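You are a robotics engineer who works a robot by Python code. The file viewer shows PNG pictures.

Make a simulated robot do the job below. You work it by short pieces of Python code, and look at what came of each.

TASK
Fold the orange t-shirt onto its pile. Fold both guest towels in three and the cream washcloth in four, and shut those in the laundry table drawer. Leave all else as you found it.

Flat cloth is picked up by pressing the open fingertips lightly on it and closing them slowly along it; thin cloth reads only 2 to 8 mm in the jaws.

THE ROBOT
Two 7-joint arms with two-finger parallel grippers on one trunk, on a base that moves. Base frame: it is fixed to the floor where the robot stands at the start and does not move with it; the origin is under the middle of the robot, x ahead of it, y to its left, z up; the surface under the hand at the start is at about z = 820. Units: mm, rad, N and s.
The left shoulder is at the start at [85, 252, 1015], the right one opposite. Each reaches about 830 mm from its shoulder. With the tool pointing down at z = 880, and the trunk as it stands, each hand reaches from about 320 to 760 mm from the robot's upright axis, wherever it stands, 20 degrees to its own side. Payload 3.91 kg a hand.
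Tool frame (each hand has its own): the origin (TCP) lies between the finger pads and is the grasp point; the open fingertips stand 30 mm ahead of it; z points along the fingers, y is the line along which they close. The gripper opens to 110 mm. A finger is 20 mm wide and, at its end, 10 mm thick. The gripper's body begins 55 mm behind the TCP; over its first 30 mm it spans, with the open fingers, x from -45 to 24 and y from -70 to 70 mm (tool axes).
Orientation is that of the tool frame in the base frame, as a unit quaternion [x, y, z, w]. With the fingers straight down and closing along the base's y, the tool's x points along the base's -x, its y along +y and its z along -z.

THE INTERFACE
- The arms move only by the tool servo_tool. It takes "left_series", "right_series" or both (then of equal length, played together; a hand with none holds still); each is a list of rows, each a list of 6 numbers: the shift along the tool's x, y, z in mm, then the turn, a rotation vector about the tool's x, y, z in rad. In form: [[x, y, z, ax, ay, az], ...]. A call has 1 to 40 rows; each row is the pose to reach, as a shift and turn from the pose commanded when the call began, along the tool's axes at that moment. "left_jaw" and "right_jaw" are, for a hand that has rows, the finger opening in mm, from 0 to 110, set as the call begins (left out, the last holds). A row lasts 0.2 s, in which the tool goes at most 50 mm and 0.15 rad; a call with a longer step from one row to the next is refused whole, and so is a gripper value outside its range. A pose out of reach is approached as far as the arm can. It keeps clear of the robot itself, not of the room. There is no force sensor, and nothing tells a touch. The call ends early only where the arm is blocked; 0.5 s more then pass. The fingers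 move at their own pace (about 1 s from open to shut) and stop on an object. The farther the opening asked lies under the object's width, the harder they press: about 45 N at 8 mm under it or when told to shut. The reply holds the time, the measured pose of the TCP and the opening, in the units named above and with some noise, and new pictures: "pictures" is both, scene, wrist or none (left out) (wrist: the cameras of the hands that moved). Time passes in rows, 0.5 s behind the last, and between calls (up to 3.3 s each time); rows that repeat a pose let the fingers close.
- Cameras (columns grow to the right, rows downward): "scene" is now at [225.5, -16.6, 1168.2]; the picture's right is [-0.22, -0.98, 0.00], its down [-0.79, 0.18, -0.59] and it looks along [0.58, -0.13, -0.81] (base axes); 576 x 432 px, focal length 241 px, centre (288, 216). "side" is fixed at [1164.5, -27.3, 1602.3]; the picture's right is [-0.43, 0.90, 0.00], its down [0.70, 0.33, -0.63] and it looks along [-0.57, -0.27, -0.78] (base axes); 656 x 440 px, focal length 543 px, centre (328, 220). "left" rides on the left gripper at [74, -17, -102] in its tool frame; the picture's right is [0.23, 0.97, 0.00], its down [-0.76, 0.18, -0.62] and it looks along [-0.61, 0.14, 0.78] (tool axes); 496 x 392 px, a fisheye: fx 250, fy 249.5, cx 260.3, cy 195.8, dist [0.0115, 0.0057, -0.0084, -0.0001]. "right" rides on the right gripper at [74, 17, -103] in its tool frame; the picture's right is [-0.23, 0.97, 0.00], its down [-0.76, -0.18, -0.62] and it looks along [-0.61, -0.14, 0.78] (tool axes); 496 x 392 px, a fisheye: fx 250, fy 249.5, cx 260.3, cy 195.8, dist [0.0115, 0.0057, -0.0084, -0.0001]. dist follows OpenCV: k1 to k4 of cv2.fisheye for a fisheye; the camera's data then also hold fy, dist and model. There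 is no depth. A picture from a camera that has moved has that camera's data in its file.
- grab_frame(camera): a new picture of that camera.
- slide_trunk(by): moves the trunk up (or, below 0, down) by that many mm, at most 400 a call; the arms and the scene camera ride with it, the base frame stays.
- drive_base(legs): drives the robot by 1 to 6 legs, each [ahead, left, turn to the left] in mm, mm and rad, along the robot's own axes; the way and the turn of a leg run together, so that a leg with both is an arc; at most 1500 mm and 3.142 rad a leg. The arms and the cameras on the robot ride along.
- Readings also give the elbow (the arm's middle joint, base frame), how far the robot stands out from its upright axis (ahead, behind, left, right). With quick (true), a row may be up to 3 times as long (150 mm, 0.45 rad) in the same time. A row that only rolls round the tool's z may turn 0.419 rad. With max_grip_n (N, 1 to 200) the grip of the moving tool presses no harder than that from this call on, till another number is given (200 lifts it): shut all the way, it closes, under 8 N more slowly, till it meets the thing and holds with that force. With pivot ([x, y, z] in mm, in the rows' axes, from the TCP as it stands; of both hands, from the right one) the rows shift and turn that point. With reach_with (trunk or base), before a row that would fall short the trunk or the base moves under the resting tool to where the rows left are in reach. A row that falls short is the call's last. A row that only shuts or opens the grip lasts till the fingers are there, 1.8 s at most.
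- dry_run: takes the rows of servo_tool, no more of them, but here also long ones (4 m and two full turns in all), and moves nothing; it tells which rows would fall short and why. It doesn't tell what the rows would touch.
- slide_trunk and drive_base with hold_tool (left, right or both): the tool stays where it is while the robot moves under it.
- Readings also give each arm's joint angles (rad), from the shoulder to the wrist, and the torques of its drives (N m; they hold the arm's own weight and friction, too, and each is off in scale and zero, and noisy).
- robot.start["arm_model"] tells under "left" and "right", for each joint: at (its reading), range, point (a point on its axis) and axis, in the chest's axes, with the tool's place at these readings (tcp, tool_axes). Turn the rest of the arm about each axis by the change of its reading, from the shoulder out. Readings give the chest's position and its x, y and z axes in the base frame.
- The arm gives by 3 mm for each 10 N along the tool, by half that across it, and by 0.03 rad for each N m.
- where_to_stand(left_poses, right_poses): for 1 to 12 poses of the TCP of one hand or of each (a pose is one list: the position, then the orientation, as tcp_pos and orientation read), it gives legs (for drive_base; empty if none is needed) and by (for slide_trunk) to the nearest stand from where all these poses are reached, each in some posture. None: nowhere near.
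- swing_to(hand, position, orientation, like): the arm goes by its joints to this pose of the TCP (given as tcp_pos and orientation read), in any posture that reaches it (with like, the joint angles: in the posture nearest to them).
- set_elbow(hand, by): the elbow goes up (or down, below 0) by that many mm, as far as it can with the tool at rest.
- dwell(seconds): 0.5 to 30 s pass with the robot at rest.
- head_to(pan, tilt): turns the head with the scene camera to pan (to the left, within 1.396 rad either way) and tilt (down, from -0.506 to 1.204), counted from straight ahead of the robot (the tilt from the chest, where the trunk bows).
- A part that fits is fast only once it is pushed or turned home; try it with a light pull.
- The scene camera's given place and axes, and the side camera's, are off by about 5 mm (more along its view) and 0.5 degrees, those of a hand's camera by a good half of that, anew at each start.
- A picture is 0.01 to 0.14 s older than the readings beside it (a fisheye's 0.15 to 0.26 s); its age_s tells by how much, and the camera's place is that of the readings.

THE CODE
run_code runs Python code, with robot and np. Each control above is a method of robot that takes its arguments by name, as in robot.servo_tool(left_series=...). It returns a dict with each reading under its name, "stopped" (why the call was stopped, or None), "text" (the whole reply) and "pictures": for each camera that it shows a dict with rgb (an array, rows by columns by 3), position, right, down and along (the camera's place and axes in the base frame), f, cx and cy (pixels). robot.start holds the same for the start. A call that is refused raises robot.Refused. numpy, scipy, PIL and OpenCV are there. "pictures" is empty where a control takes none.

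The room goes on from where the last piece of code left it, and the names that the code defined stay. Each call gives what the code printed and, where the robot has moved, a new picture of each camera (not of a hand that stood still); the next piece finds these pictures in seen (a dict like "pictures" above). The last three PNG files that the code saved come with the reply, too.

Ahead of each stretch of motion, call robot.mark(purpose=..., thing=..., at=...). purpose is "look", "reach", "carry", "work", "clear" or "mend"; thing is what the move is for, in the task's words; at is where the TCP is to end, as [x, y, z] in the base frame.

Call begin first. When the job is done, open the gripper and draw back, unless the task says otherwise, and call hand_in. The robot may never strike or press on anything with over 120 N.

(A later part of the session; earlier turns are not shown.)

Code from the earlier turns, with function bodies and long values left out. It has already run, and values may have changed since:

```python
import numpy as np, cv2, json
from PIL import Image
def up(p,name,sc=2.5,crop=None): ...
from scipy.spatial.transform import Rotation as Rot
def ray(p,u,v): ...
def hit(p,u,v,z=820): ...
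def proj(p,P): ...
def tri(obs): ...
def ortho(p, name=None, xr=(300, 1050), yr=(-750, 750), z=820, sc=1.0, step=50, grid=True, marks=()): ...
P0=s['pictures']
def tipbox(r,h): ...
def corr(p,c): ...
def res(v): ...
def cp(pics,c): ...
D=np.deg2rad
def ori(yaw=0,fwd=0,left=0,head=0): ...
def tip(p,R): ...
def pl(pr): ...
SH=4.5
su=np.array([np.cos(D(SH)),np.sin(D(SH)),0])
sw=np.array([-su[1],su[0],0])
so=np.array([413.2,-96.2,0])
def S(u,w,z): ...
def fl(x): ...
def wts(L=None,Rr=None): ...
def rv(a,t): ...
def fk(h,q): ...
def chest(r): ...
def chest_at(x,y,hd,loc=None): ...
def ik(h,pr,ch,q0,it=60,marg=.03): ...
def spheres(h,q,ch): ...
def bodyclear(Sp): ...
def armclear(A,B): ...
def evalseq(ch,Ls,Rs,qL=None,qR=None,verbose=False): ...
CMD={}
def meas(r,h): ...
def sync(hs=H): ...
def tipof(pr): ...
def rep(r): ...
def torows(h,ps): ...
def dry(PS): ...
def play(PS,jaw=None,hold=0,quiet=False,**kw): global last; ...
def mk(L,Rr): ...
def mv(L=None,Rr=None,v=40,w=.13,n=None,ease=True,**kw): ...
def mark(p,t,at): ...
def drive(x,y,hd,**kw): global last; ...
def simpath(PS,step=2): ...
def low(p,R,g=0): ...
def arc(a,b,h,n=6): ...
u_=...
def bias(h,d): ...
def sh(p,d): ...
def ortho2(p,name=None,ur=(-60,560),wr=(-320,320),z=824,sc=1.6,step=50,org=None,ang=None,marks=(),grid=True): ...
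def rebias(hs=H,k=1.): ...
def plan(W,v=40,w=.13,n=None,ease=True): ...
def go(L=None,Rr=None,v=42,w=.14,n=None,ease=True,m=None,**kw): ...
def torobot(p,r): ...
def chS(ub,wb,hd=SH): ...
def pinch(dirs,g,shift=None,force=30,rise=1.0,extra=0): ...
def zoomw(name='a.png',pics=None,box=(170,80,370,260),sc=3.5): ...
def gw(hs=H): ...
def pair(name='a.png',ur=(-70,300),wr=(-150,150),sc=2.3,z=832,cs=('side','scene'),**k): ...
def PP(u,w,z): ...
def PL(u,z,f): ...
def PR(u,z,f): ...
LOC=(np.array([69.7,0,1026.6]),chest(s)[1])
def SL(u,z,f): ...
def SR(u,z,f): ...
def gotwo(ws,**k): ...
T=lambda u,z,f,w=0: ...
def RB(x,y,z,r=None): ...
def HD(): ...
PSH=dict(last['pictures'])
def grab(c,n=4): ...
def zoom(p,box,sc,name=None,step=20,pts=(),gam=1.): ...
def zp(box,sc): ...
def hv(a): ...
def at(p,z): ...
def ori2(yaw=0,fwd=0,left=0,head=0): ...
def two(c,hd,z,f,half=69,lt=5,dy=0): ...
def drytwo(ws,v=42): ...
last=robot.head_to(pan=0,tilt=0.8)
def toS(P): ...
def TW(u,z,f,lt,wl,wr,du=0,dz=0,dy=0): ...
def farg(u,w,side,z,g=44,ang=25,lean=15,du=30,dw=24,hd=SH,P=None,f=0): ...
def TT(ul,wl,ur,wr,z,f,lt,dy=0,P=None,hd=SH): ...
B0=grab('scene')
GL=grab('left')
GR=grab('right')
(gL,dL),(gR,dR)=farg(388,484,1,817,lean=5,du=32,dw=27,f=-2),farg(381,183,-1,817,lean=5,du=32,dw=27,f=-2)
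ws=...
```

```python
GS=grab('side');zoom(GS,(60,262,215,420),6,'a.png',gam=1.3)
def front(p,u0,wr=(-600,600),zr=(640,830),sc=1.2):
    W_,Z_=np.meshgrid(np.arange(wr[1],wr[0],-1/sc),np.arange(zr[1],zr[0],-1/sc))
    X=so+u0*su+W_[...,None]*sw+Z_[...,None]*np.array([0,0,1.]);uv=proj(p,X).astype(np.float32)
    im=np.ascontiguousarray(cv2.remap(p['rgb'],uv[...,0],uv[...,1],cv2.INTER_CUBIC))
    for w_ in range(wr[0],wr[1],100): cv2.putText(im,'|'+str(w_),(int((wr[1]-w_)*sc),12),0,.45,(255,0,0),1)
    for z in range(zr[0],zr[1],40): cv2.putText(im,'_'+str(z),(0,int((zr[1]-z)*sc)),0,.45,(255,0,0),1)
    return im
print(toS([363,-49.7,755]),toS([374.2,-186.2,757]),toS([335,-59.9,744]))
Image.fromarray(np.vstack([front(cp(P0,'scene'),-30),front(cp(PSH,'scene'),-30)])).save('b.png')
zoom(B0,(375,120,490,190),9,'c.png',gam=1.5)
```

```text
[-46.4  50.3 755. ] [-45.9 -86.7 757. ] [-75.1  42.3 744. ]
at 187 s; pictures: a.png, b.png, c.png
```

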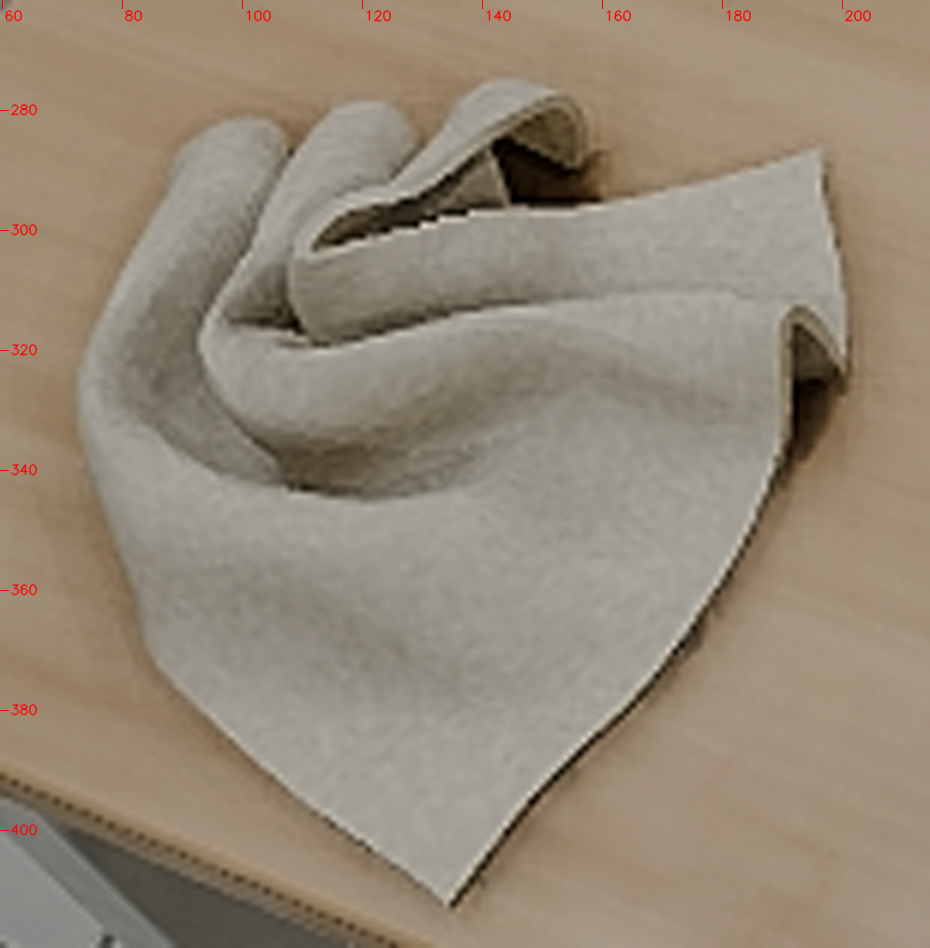

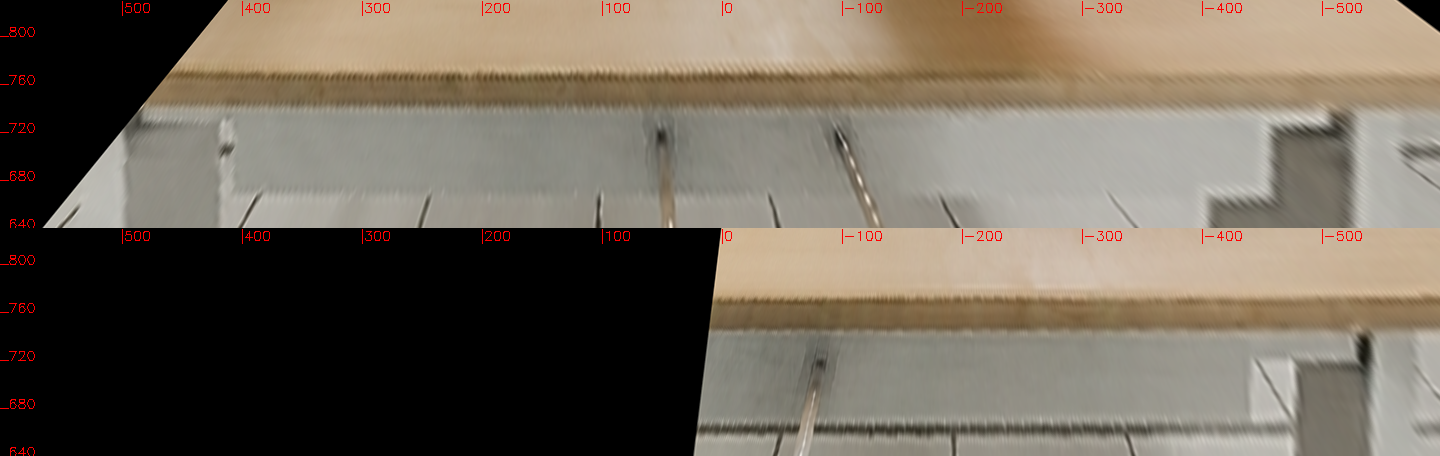

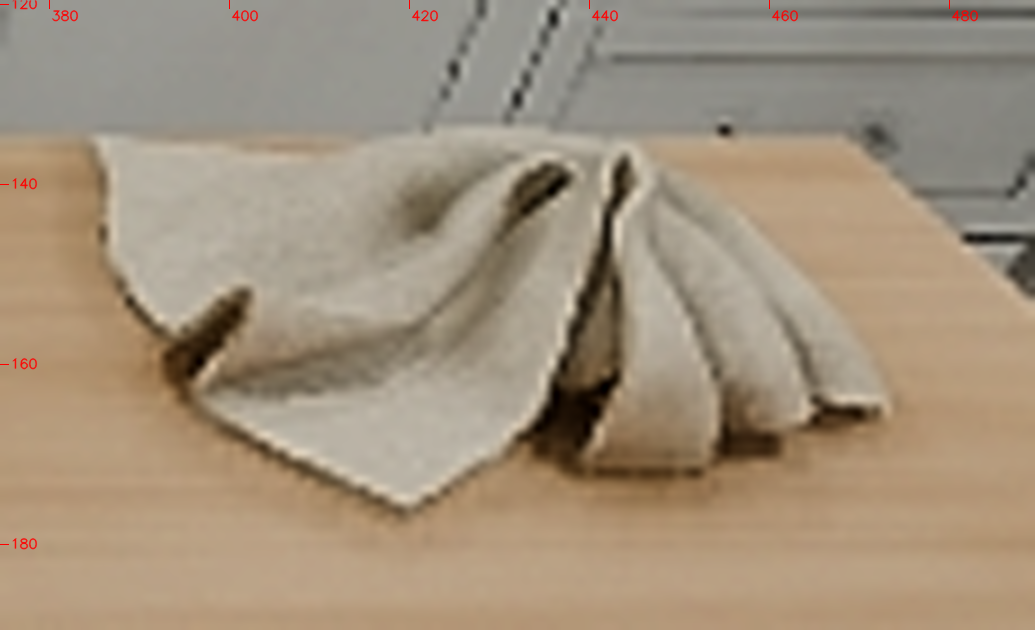

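```python
zs=zp((60,262),6);zc=zp((375,120),9)
P1=tri([(GS,*zs(450,905)),(B0,*zc(92,135))]);P2=tri([(GS,*zs(822,150)),(B0,*zc(405,510))]);print(P1,P2,hit(GS,*zs(450,905),822).round(),hit(GS,*zs(822,150),822).round())
ortho(GS,'a.png',xr=(790,1070),yr=(-620,-340),z=822,sc=3,step=20)
def corner_grasp(anchor,inward,side,lean,g=44,z=817,f=0):
    """closing axis along heading 'inward' (outer finger -> inner finger)"""
    d=hv(inward);return low(at(np.array([anchor[0],anchor[1],0])-d*g/2,z),ori2(-90*side,f,-lean*side,inward),g),d
out=[]
for bx,by,hd in[(190,-420,-20),(190,-380,-20),(180,-380,-25),(195,-400,-12),(170,-350,-28),(200,-430,-8),(180,-450,-20)]:
    for ll,lr in((-20,20),(-28,28),(-35,35)):
        a,_=corner_grasp((1014,-428),-110,1,ll);b,_=corner_grasp((856,-445),-35,-1,lr)
        r=evalseq(chest_at(bx,by,hd,LOC),[tip(tipof(a)+[-200,100,80],ori2(-90,0,0,-50)),a],[tip(tipof(b)+[-150,-100,80],b[1]),b],last['left_joint angles'],last['right_joint angles'])
        cs=[toS(np.array([bx,by,0])+Rot.from_euler('z',D(hd)).apply([x,y,0]))[0] for x,y in((100,150),(100,-150),(135,0))]
        print(bx,by,hd,ll,r,max(cs))
```

```text
(array([1035.7, -394.4,  826.1]), [1.5, 1.5]) (array([ 822.6, -433.3,  826.6]), [0.7, 0.7]) [1035. -398.  822.] [ 820. -436.  822.]
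190 -420 -20 -20 (11, 137, 53) -94.7
190 -420 -20 -28 (0, 150, 52) -94.7
190 -420 -20 -35 (0, 160, 51) -94.7
190 -380 -20 -20 (0, 148, 47) -91.6
190 -380 -20 -28 (0, 161, 53) -91.6
190 -380 -20 -35 (0, 168, 52) -91.6
180 -380 -25 -20 (41, 136, 71) -93.8
180 -380 -25 -28 (9, 139, 59) -93.8
180 -380 -25 -35 (0, 151, 52) -93.8
195 -400 -12 -20 (53, 169, 32) -102.9
195 -400 -12 -28 (0, 175, 48) -102.9
195 -400 -12 -35 (0, 170, 52) -102.9
170 -350 -28 -20 (61, 137, 80) -97.4
170 -350 -28 -28 (30, 139, 69) -97.4
170 -350 -28 -35 (9, 142, 56) -97.4
200 -430 -8 -20 (73, 170, 29) -106.9
200 -430 -8 -28 (0, 163, 45) -106.9
200 -430 -8 -35 (0, 157, 52) -106.9
180 -450 -20 -20 (47, 135, 67) -107.0
180 -450 -20 -28 (9, 136, 55) -107.0
180 -450 -20 -35 (0, 148, 52) -107.0
at 187 s; pictures: a.png
```

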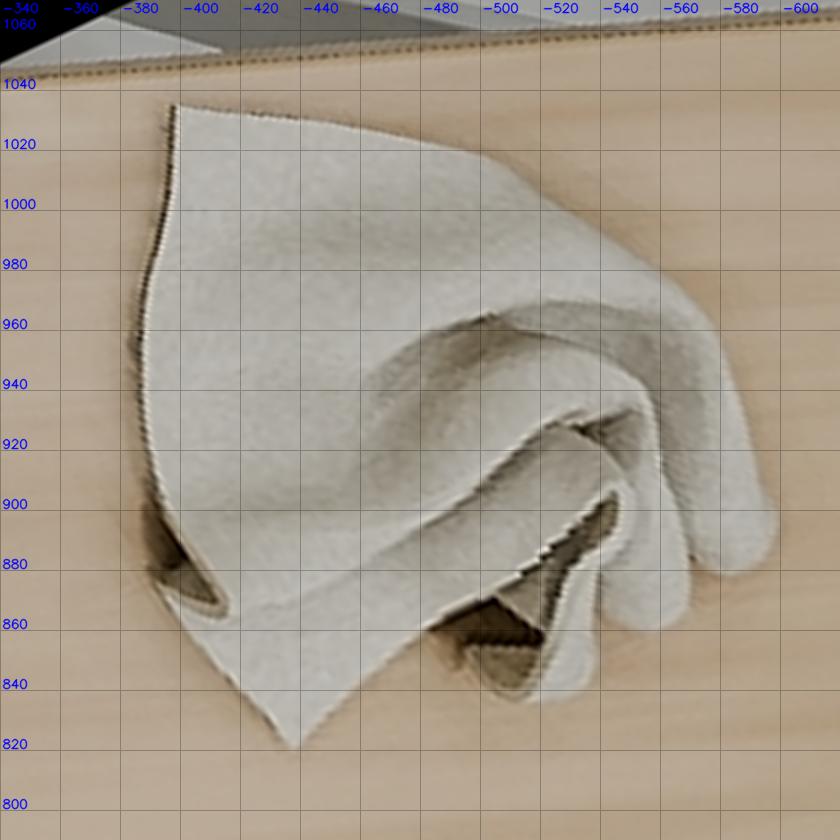

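```python
mark('reach','cream washcloth',[940,-430,880])
drive(186,-380,-20)
(gL,dL),(gR,dR)=corner_grasp((1017,-428),-110,1,-22),corner_grasp((859,-445),-35,-1,22)
W_L=[tip([850,-290,945],ori2(-90,0,-5,-45)),tip([985,-385,900],ori2(-90,0,14,-90)),u_(gL,20)]
W_R=[tip([640,-640,965],ori2(90,0,10,-50)),tip([790,-490,915],ori2(90,0,18,-40)),u_(gR,20)]
go(W_L,W_R,v=[46,44,30],jaw=44)
GL=grab('left',2);GR=grab('right',2)
a=ortho(GL,None,xr=(950,1070),yr=(-480,-340),sc=5,step=20,z=824,marks=[(1035,-396),(1017,-428)]);b=ortho(GR,None,xr=(790,910),yr=(-510,-370),sc=5,step=20,z=824,marks=[(822,-435),(859,-445)])
Image.fromarray(np.hstack([a,b])).save('a.png')
```

```text
None [181.7, -376.2, -0.379] [245.9, -400.8, 1027.0]
t=192.1 stop=None | left tip [ 657.7 -271.6  963.7] d [0. 0. 0.] a 0.0 w 43.3 | right tip [ 468.  -753.3  964.2] d [0. 0. 0.] a 0.0 w 43.7 
NOT MOVED 20 right hand would fall short: row 18, 19, 20 (row 18: the arm would meet the robot's body; short by 30.0 mm and 0.035 rad; no clear posture reaches the last pose from here; it does with the base 100.0 mm ahead and 0.0 to the left; it does with the tool turned by [0.052, -0.244, -0.07] rad about the base axes; with reach_with the robot looks for a place from which the rows are in reach) (7, 126, 49)
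Traceback (most recent call last):
  File "code87", line 7, in <module>
    go(W_L,W_R,v=[46,44,30],jaw=44)
    ~~^^^^^^^^^^^^^^^^^^^^^^^^^^^^^
  File "code25", line 20, in go
    print('NOT MOVED',len(next(iter(PS.values()))),r['text'],simpath(PS));raise RuntimeError('reach')
                                                                          ^^^^^^^^^^^^^^^^^^^^^^^^^^^
RuntimeError: reach
at 192 s; pictures: scene, right, left, side
```

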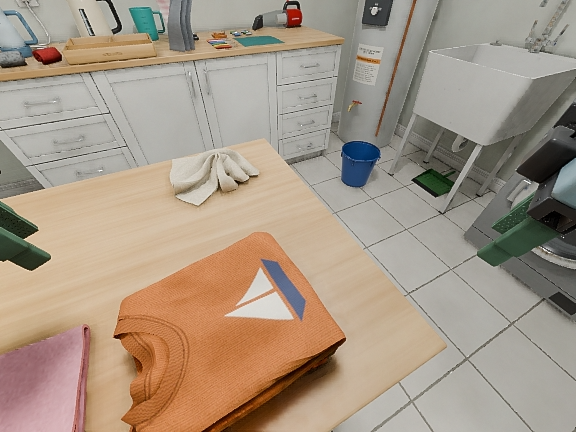

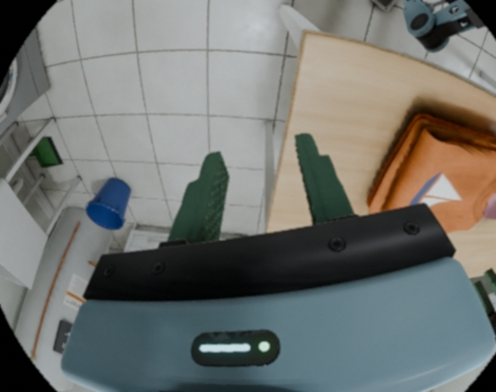

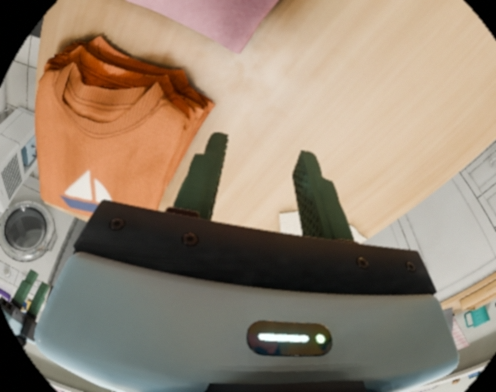

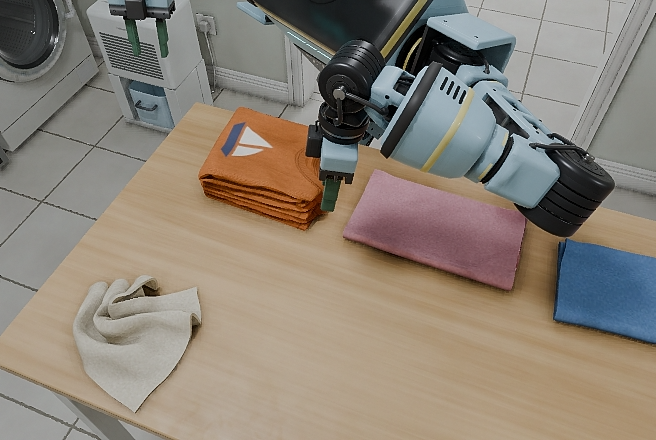

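```python
for inw,lr in((-45,24),(-50,28),(-50,33),(-55,38)):
    (gL,dL),(gR,dR)=corner_grasp((1017,-428),-110,1,-22),corner_grasp((861,-443),inw,-1,lr)
    W_L=[tip([850,-290,945],ori2(-90,0,-5,-45)),tip([985,-385,900],ori2(-90,0,14,-90)),u_(gL,20)]
    W_R=[tip([640,-640,965],ori2(90,0,12,-50)),tip([790,-490,915],ori2(90,0,lr,inw)),u_(gR,20)]
    print(inw,lr);r=drytwo(list(zip(W_L+[gL,sh(gL,16*dL)],W_R+[gR,sh(gR,16*dR)])),v=[46,44,30,10,10])
    if 'every' in r['text']: break
go(W_L,W_R,v=[46,44,30],jaw=44)
GL=grab('left',2);GR=grab('right',2)
a=ortho(GL,None,xr=(950,1070),yr=(-480,-340),sc=5,step=20,z=824,marks=[(1035,-396),(1017,-428)]);b=ortho(GR,None,xr=(790,910),yr=(-510,-370),sc=5,step=20,z=824,marks=[(822,-435),(861,-443)])
Image.fromarray(np.hstack([a,b])).save('a.png')
```

```text
-45 24
24 dry: right hand would fall short: row 18, 19, 20, 21, 22, 23, 24 (row 18: the arm would meet the robot's body; short by 7.0 mm and 0.0 rad; no clear posture reaches the last pose from here; it does with the base 100.0 mm ahead and 0.0 to the left; it does with the tool turned by [0.017, -0.244, -0.07] rad about the base axes; with reach_with the robot looks for a place from which the rows are in reach)
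-50 28
24 dry: right hand would fall short: row 19, 20, 21, 22, 23, 24 (row 19: the arm would meet the robot's body; short by 4.0 mm and 0.0 rad; no clear posture reaches the last pose from here; it does with the base 100.0 mm ahead and 0.0 to the left; it does with the tool turned by [0.175, -0.192, 0.0] rad about the base axes; with reach_with the robot looks for a place from which the rows are in reach)
-50 33
24 dry: every row is in reach
t=196.6 stop=None | left tip [1025.9 -404.3  842.3] d [1.3 3.  1.5] a 0.2 w 43.3 | right tip [ 845.7 -427.4  844.3] d [-0.9 -1.3  1.9] a 0.4 w 43.7
at 197 s; pictures: scene, right, left, side, a.png
```

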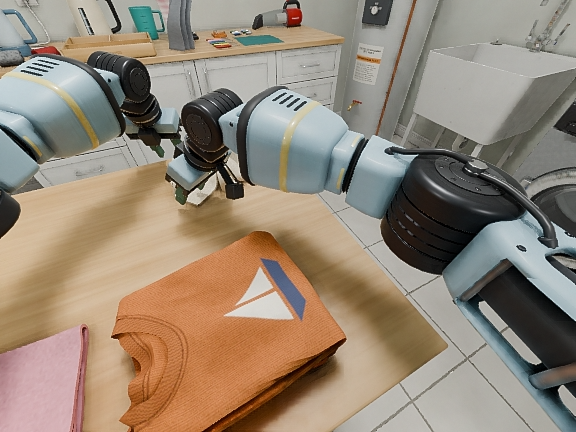

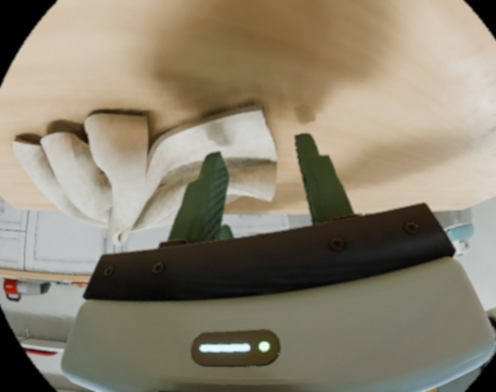

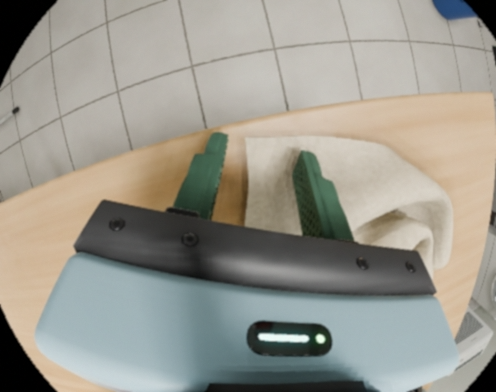

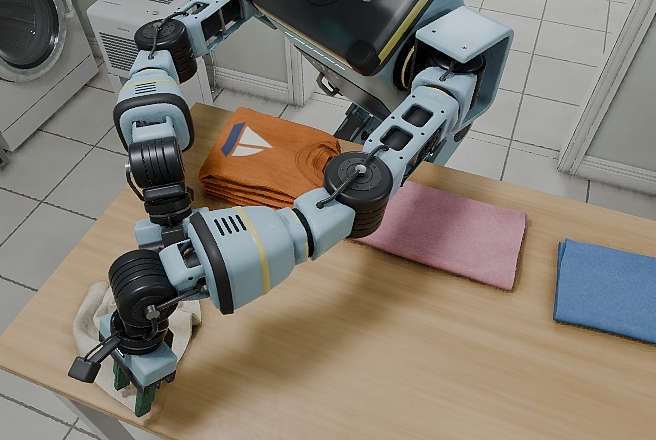

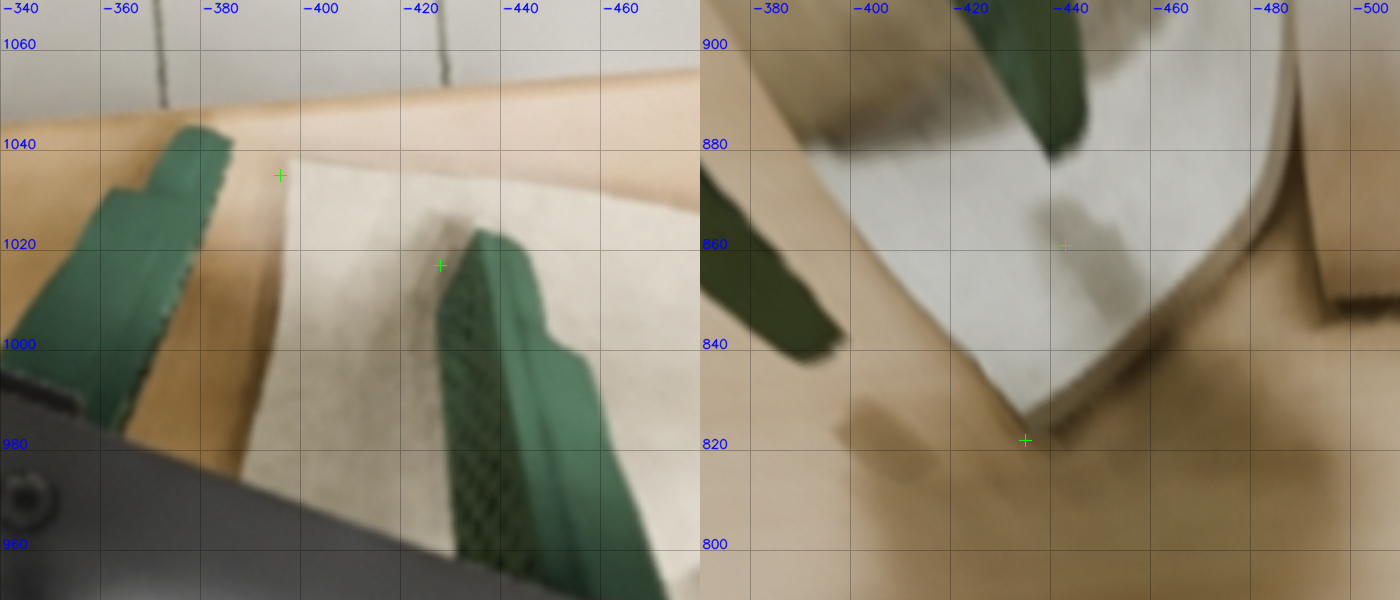

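```python
rebias(k=.8)
gL=sh(gL,[1,-2,0]);gR=sh(gR,[-1,-3,0])
mv([gL],[gR],n=3,hold=1)
pinch({'left':dL+[0,0,-.03],'right':dR+[0,0,-.03]},44,shift=14,force=40,rise=1)
zoomw('a.png',gw())
```

```text
t=197.4 stop=None | left tip [1025.4 -410.5  826.8] d [-0.3 -1.1  5.9] a 0.4 w 43.3 | right tip [ 846.8 -428.2  827.7] d [0.9 0.9 5.2] a 0.4 w 43.7 
t=200.3 stop=None | left tip [1020.3 -423.9  827.1] d [-0.6 -1.3  6.8] a 0.3 w 7.6 | right tip [ 855.5 -436.7  827.3] d [0.4 3.1 5.1] a 0.6 w 5.3 
t=200.9 stop=None | left tip [1020.  -425.2  826.8] d [-0.5 -1.5  5.4] a 0.7 w 3.8 | right tip [ 854.  -440.   828.3] d [-1.6  0.5  5.2] a 0.6 w 3.6
at 201 s; pictures: scene, right, left, side, a.png
```

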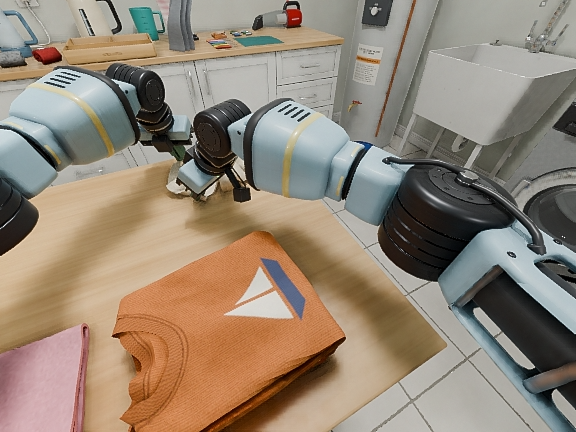

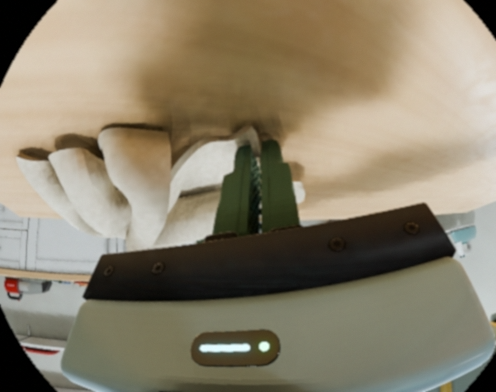

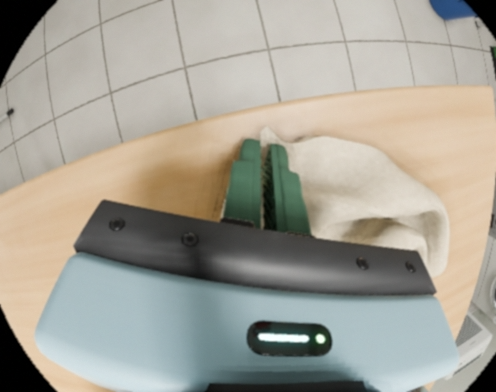

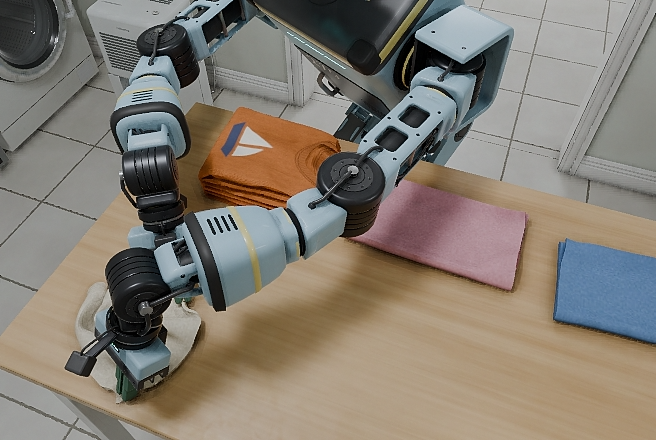

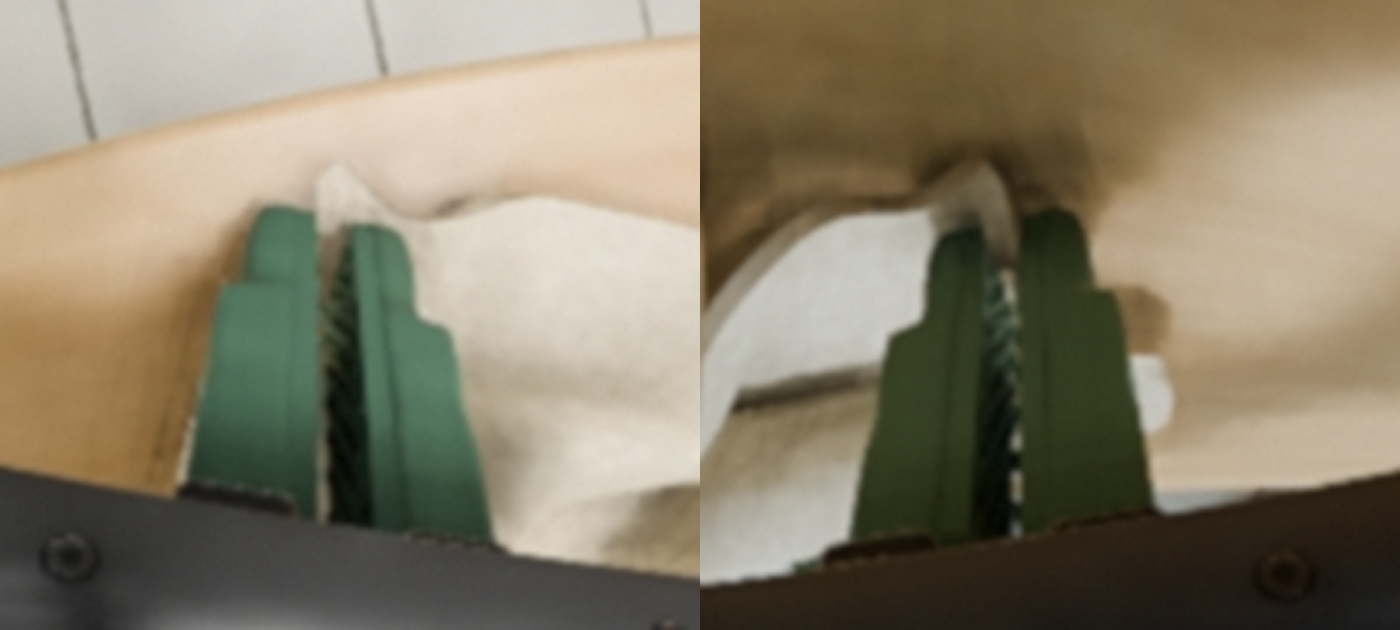

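```python
hd=HD()
ws=[(tip([990,-410,890],ori2(-90,4,18,-98)),tip([835,-470,895],ori2(90,6,32,-46))),
    (tip([925,-395,985],ori2(-90,24,2,-66)),tip([795,-540,985],ori2(90,24,28,-36))),
    two(RB(635,85,0),-32,1090,52,102,18),two(RB(610,60,0),hd,1175,68,106,22)]
gotwo(ws,v=38,m=('carry','cream washcloth'))
zoomw('a.png',gw(),box=(100,20,496,260),sc=1.9)
```

```text
t=204.6 stop=None | left tip [ 810.7 -446.9 1173.9] d [ 0.9  1.  -1.1] a 0.1 w 2.8 | right tip [ 735.2 -640.6 1174.1] d [ 3.8  4.3 -0.8] a 0.3 w 3.2
at 205 s; pictures: scene, right, left, side, a.png
```

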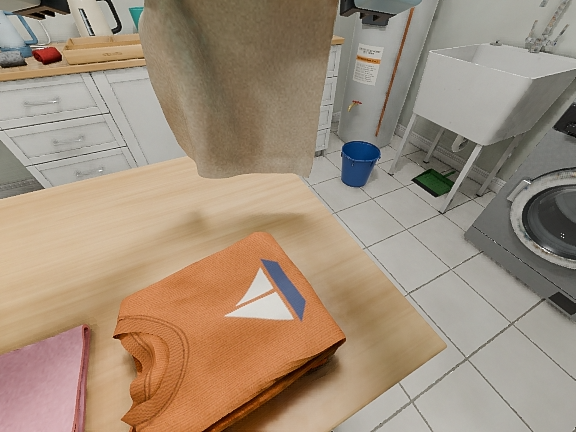

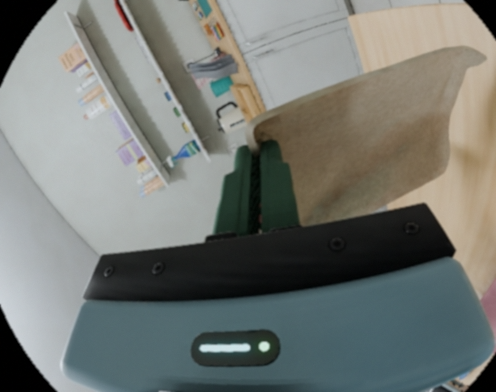

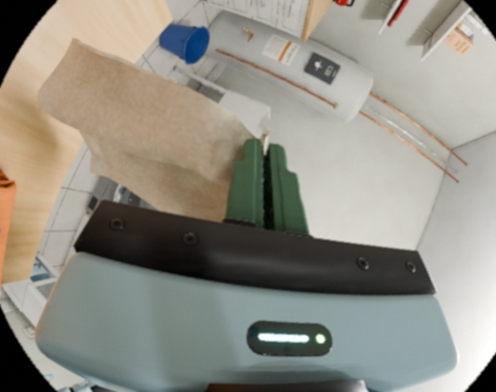

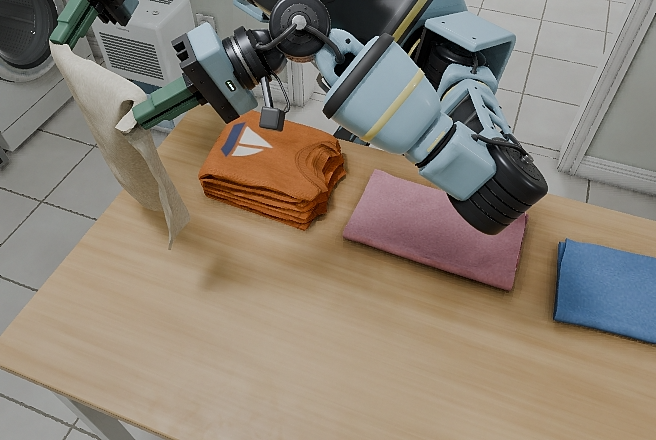

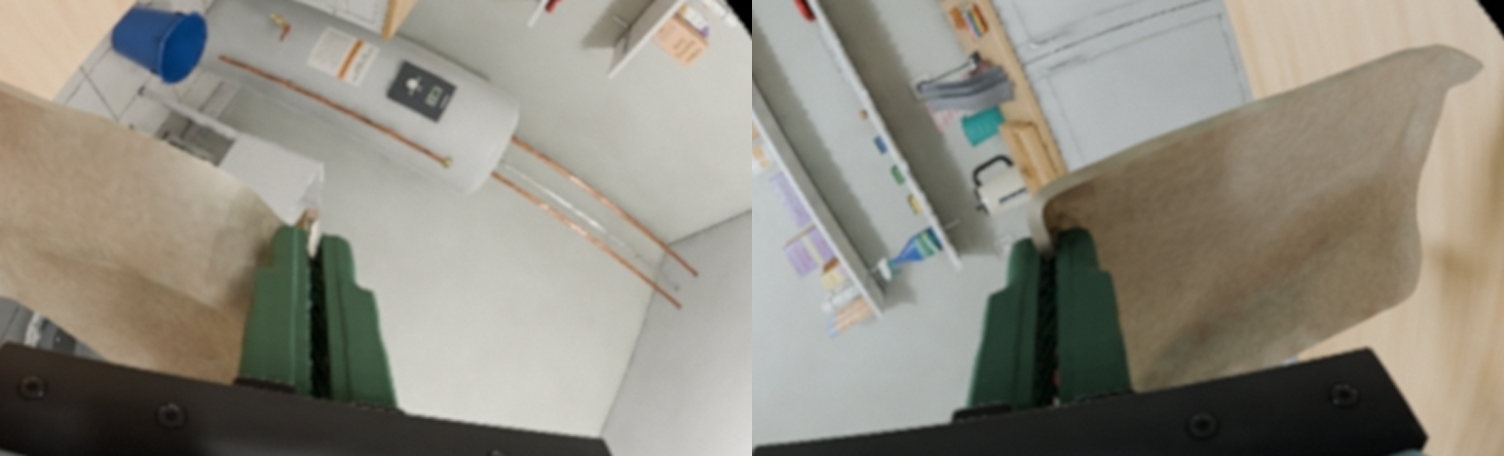

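```python
mark('carry','cream washcloth',S(390,-40,1175))
b=S(-222,-100,0);drive(b[0],b[1],SH)
```

```text
None [201.9, -216.6, 0.084] [268.0, -208.8, 1027.8]
t=207.6 stop=None | left tip [ 795.7    2.  1173.6] d [0. 0. 0.] a 0.0 w 2.8 | right tip [ 810.8 -207.  1173.5] d [0. 0. 0.] a 0.0 w 3.2
at 208 s; pictures: scene, right, left, side
```

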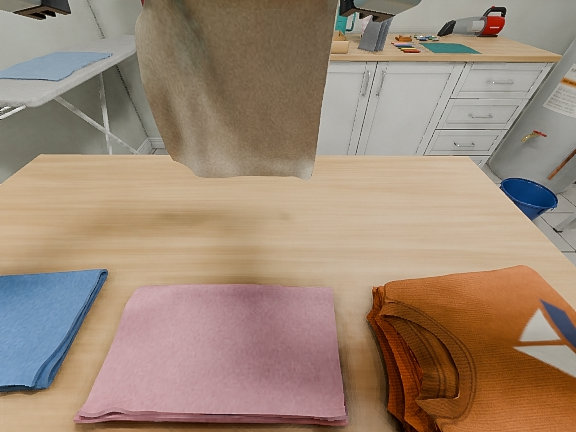

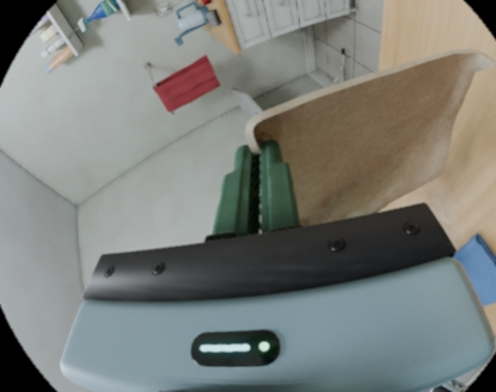

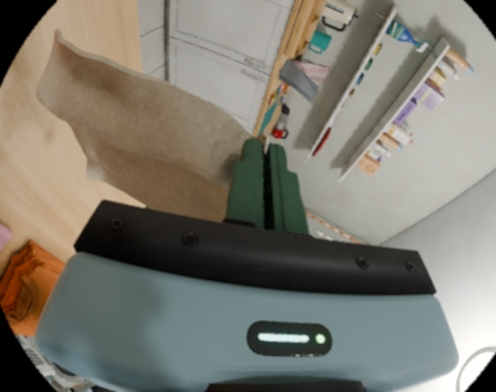

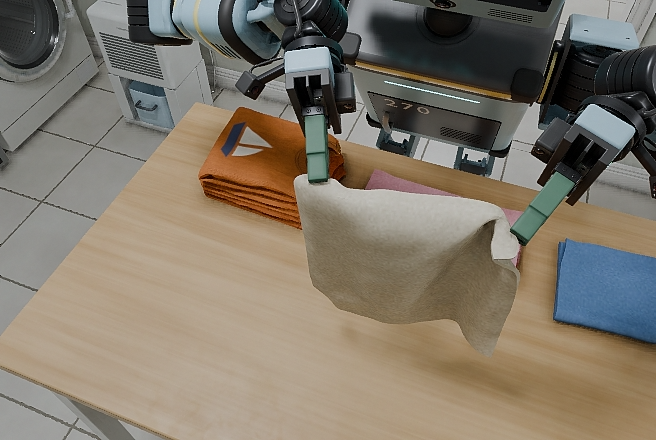

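```python
G1=grab('scene',1);GS=grab('side',1);GL=grab('left',1);GR=grab('right',1)
zoom(G1,(130,0,400,220),4,'a.png');zoom(GS,(260,100,600,400),3.2,'b.png')
print(toS(tipof(CMD['left'])),toS(tipof(CMD['right'])))
```

```text
[ 389.1   67.9 1173.6] [ 387.7 -141.6 1173.5]
at 210 s; pictures: a.png, b.png
```

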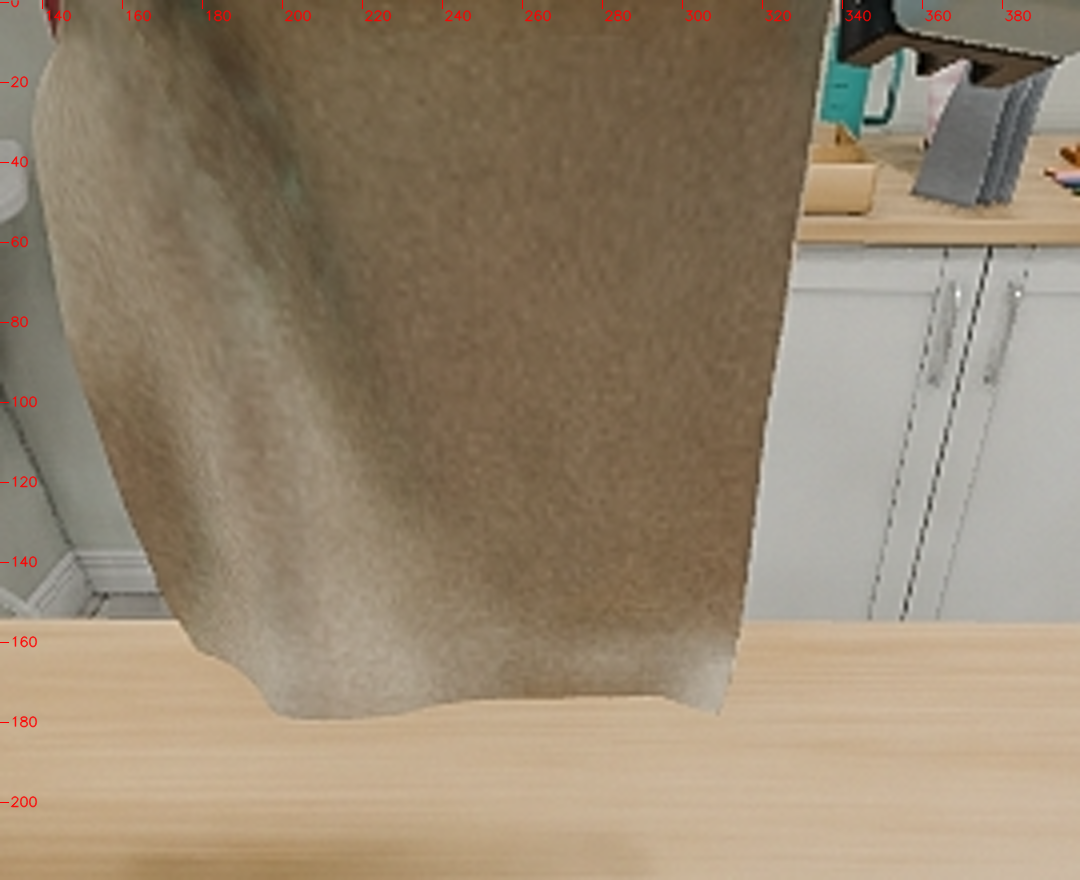

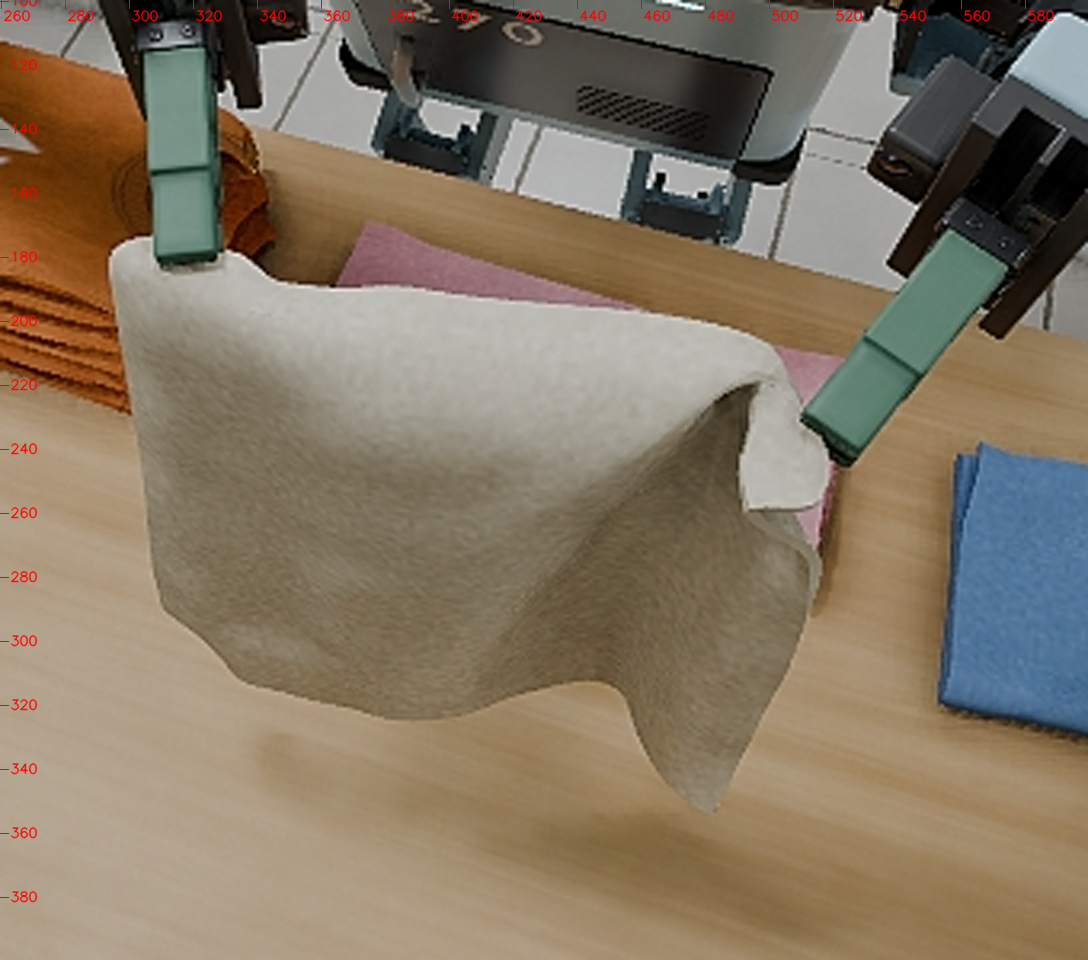

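```python
a=tri([(G1,180,162),(GS,483,353)]);b=tri([(G1,309.5,177.5),(GS,311,290)]);print(a,b,toS(a[0]),toS(b[0]),np.linalg.norm(a[0]-b[0]))
zoom(GL,(170,90,320,240),6,'a.png');zoom(GS,(460,190,550,290),9,'b.png')
```

```text
(array([796.4,  20.1, 936.5]), [0.1, 0.1]) (array([ 796.5, -223.3,  918.5]), [7.7, 7.7]) [391.1  85.9 936.5] [ 372.1 -156.8  918.5] 244.0646840491266
at 210 s; pictures: a.png, b.png
```

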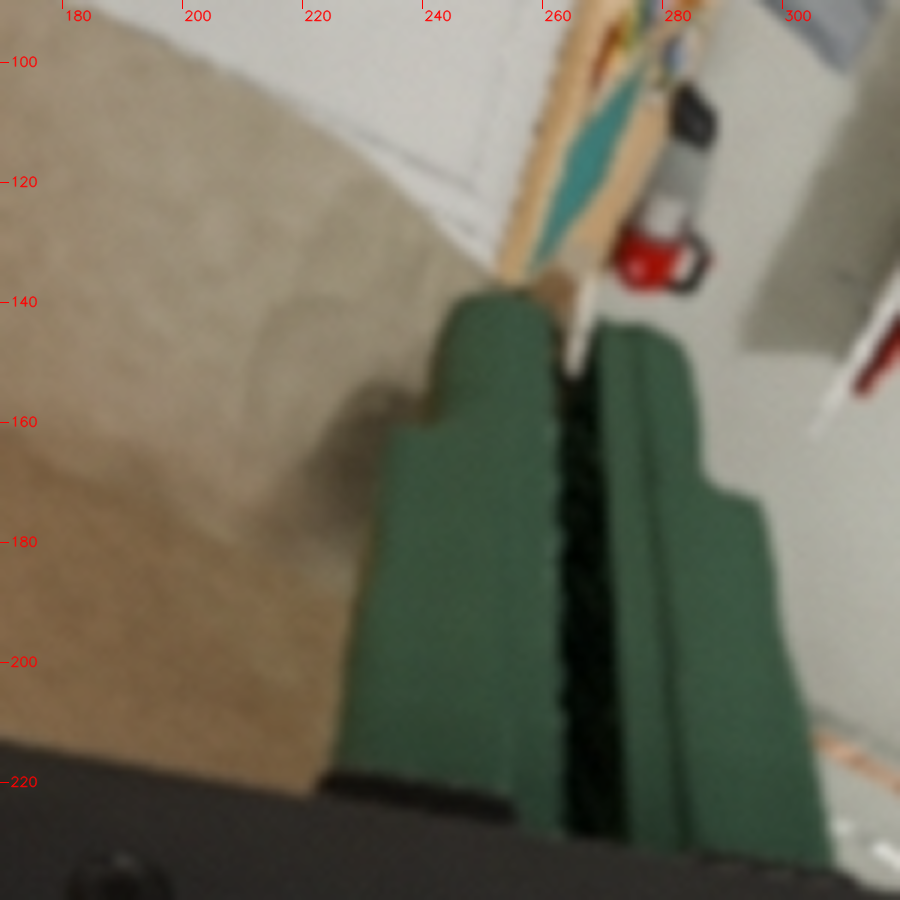

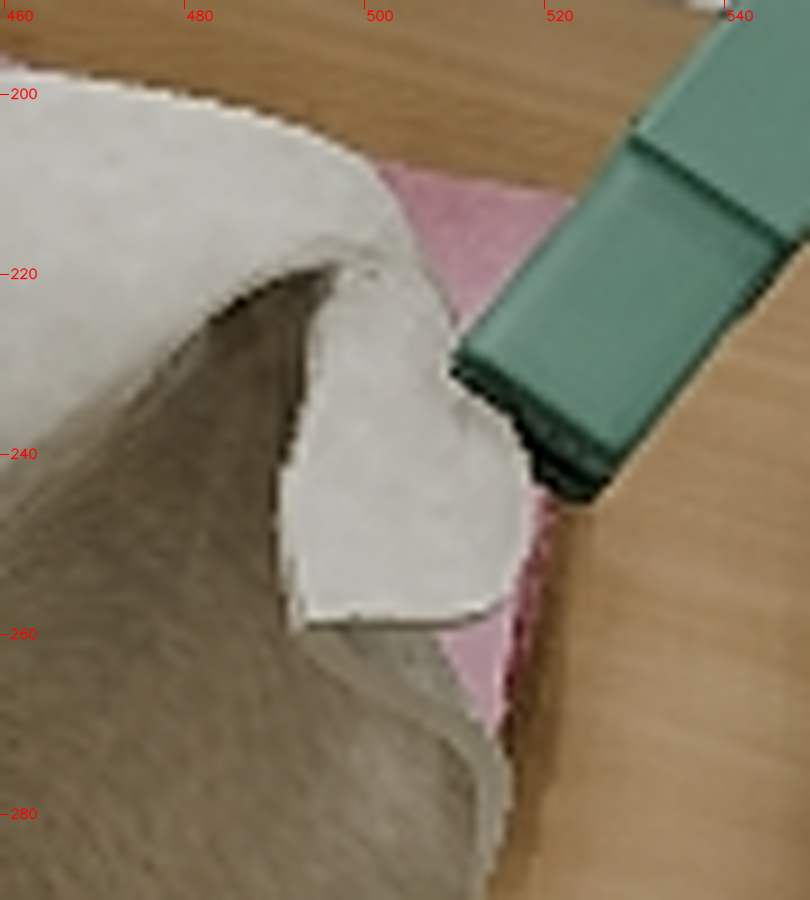

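```python
wl,wr=82,-148
gotwo([TW(392,1112,62,22,wl,wr,0,-6)],v=14,m=('work','cream washcloth'),hold=2)
G1=grab('scene',1);GS=grab('side',1);GL=grab('left',1);GR=grab('right',1)
zoom(G1,(130,0,400,240),4,'a.png');zoom(GS,(260,130,600,420),3.2,'b.png')
```

```text
t=211.6 stop=None | left tip [ 797.    16.1 1104.9] d [-0.5  0.  -1.2] a 0.4 w 3.2 | right tip [ 816.7 -209.4 1114.7] d [1.1 3.5 2.6] a 0.3 w 3.2
at 212 s; pictures: scene, right, left, side, a.png, b.png
```

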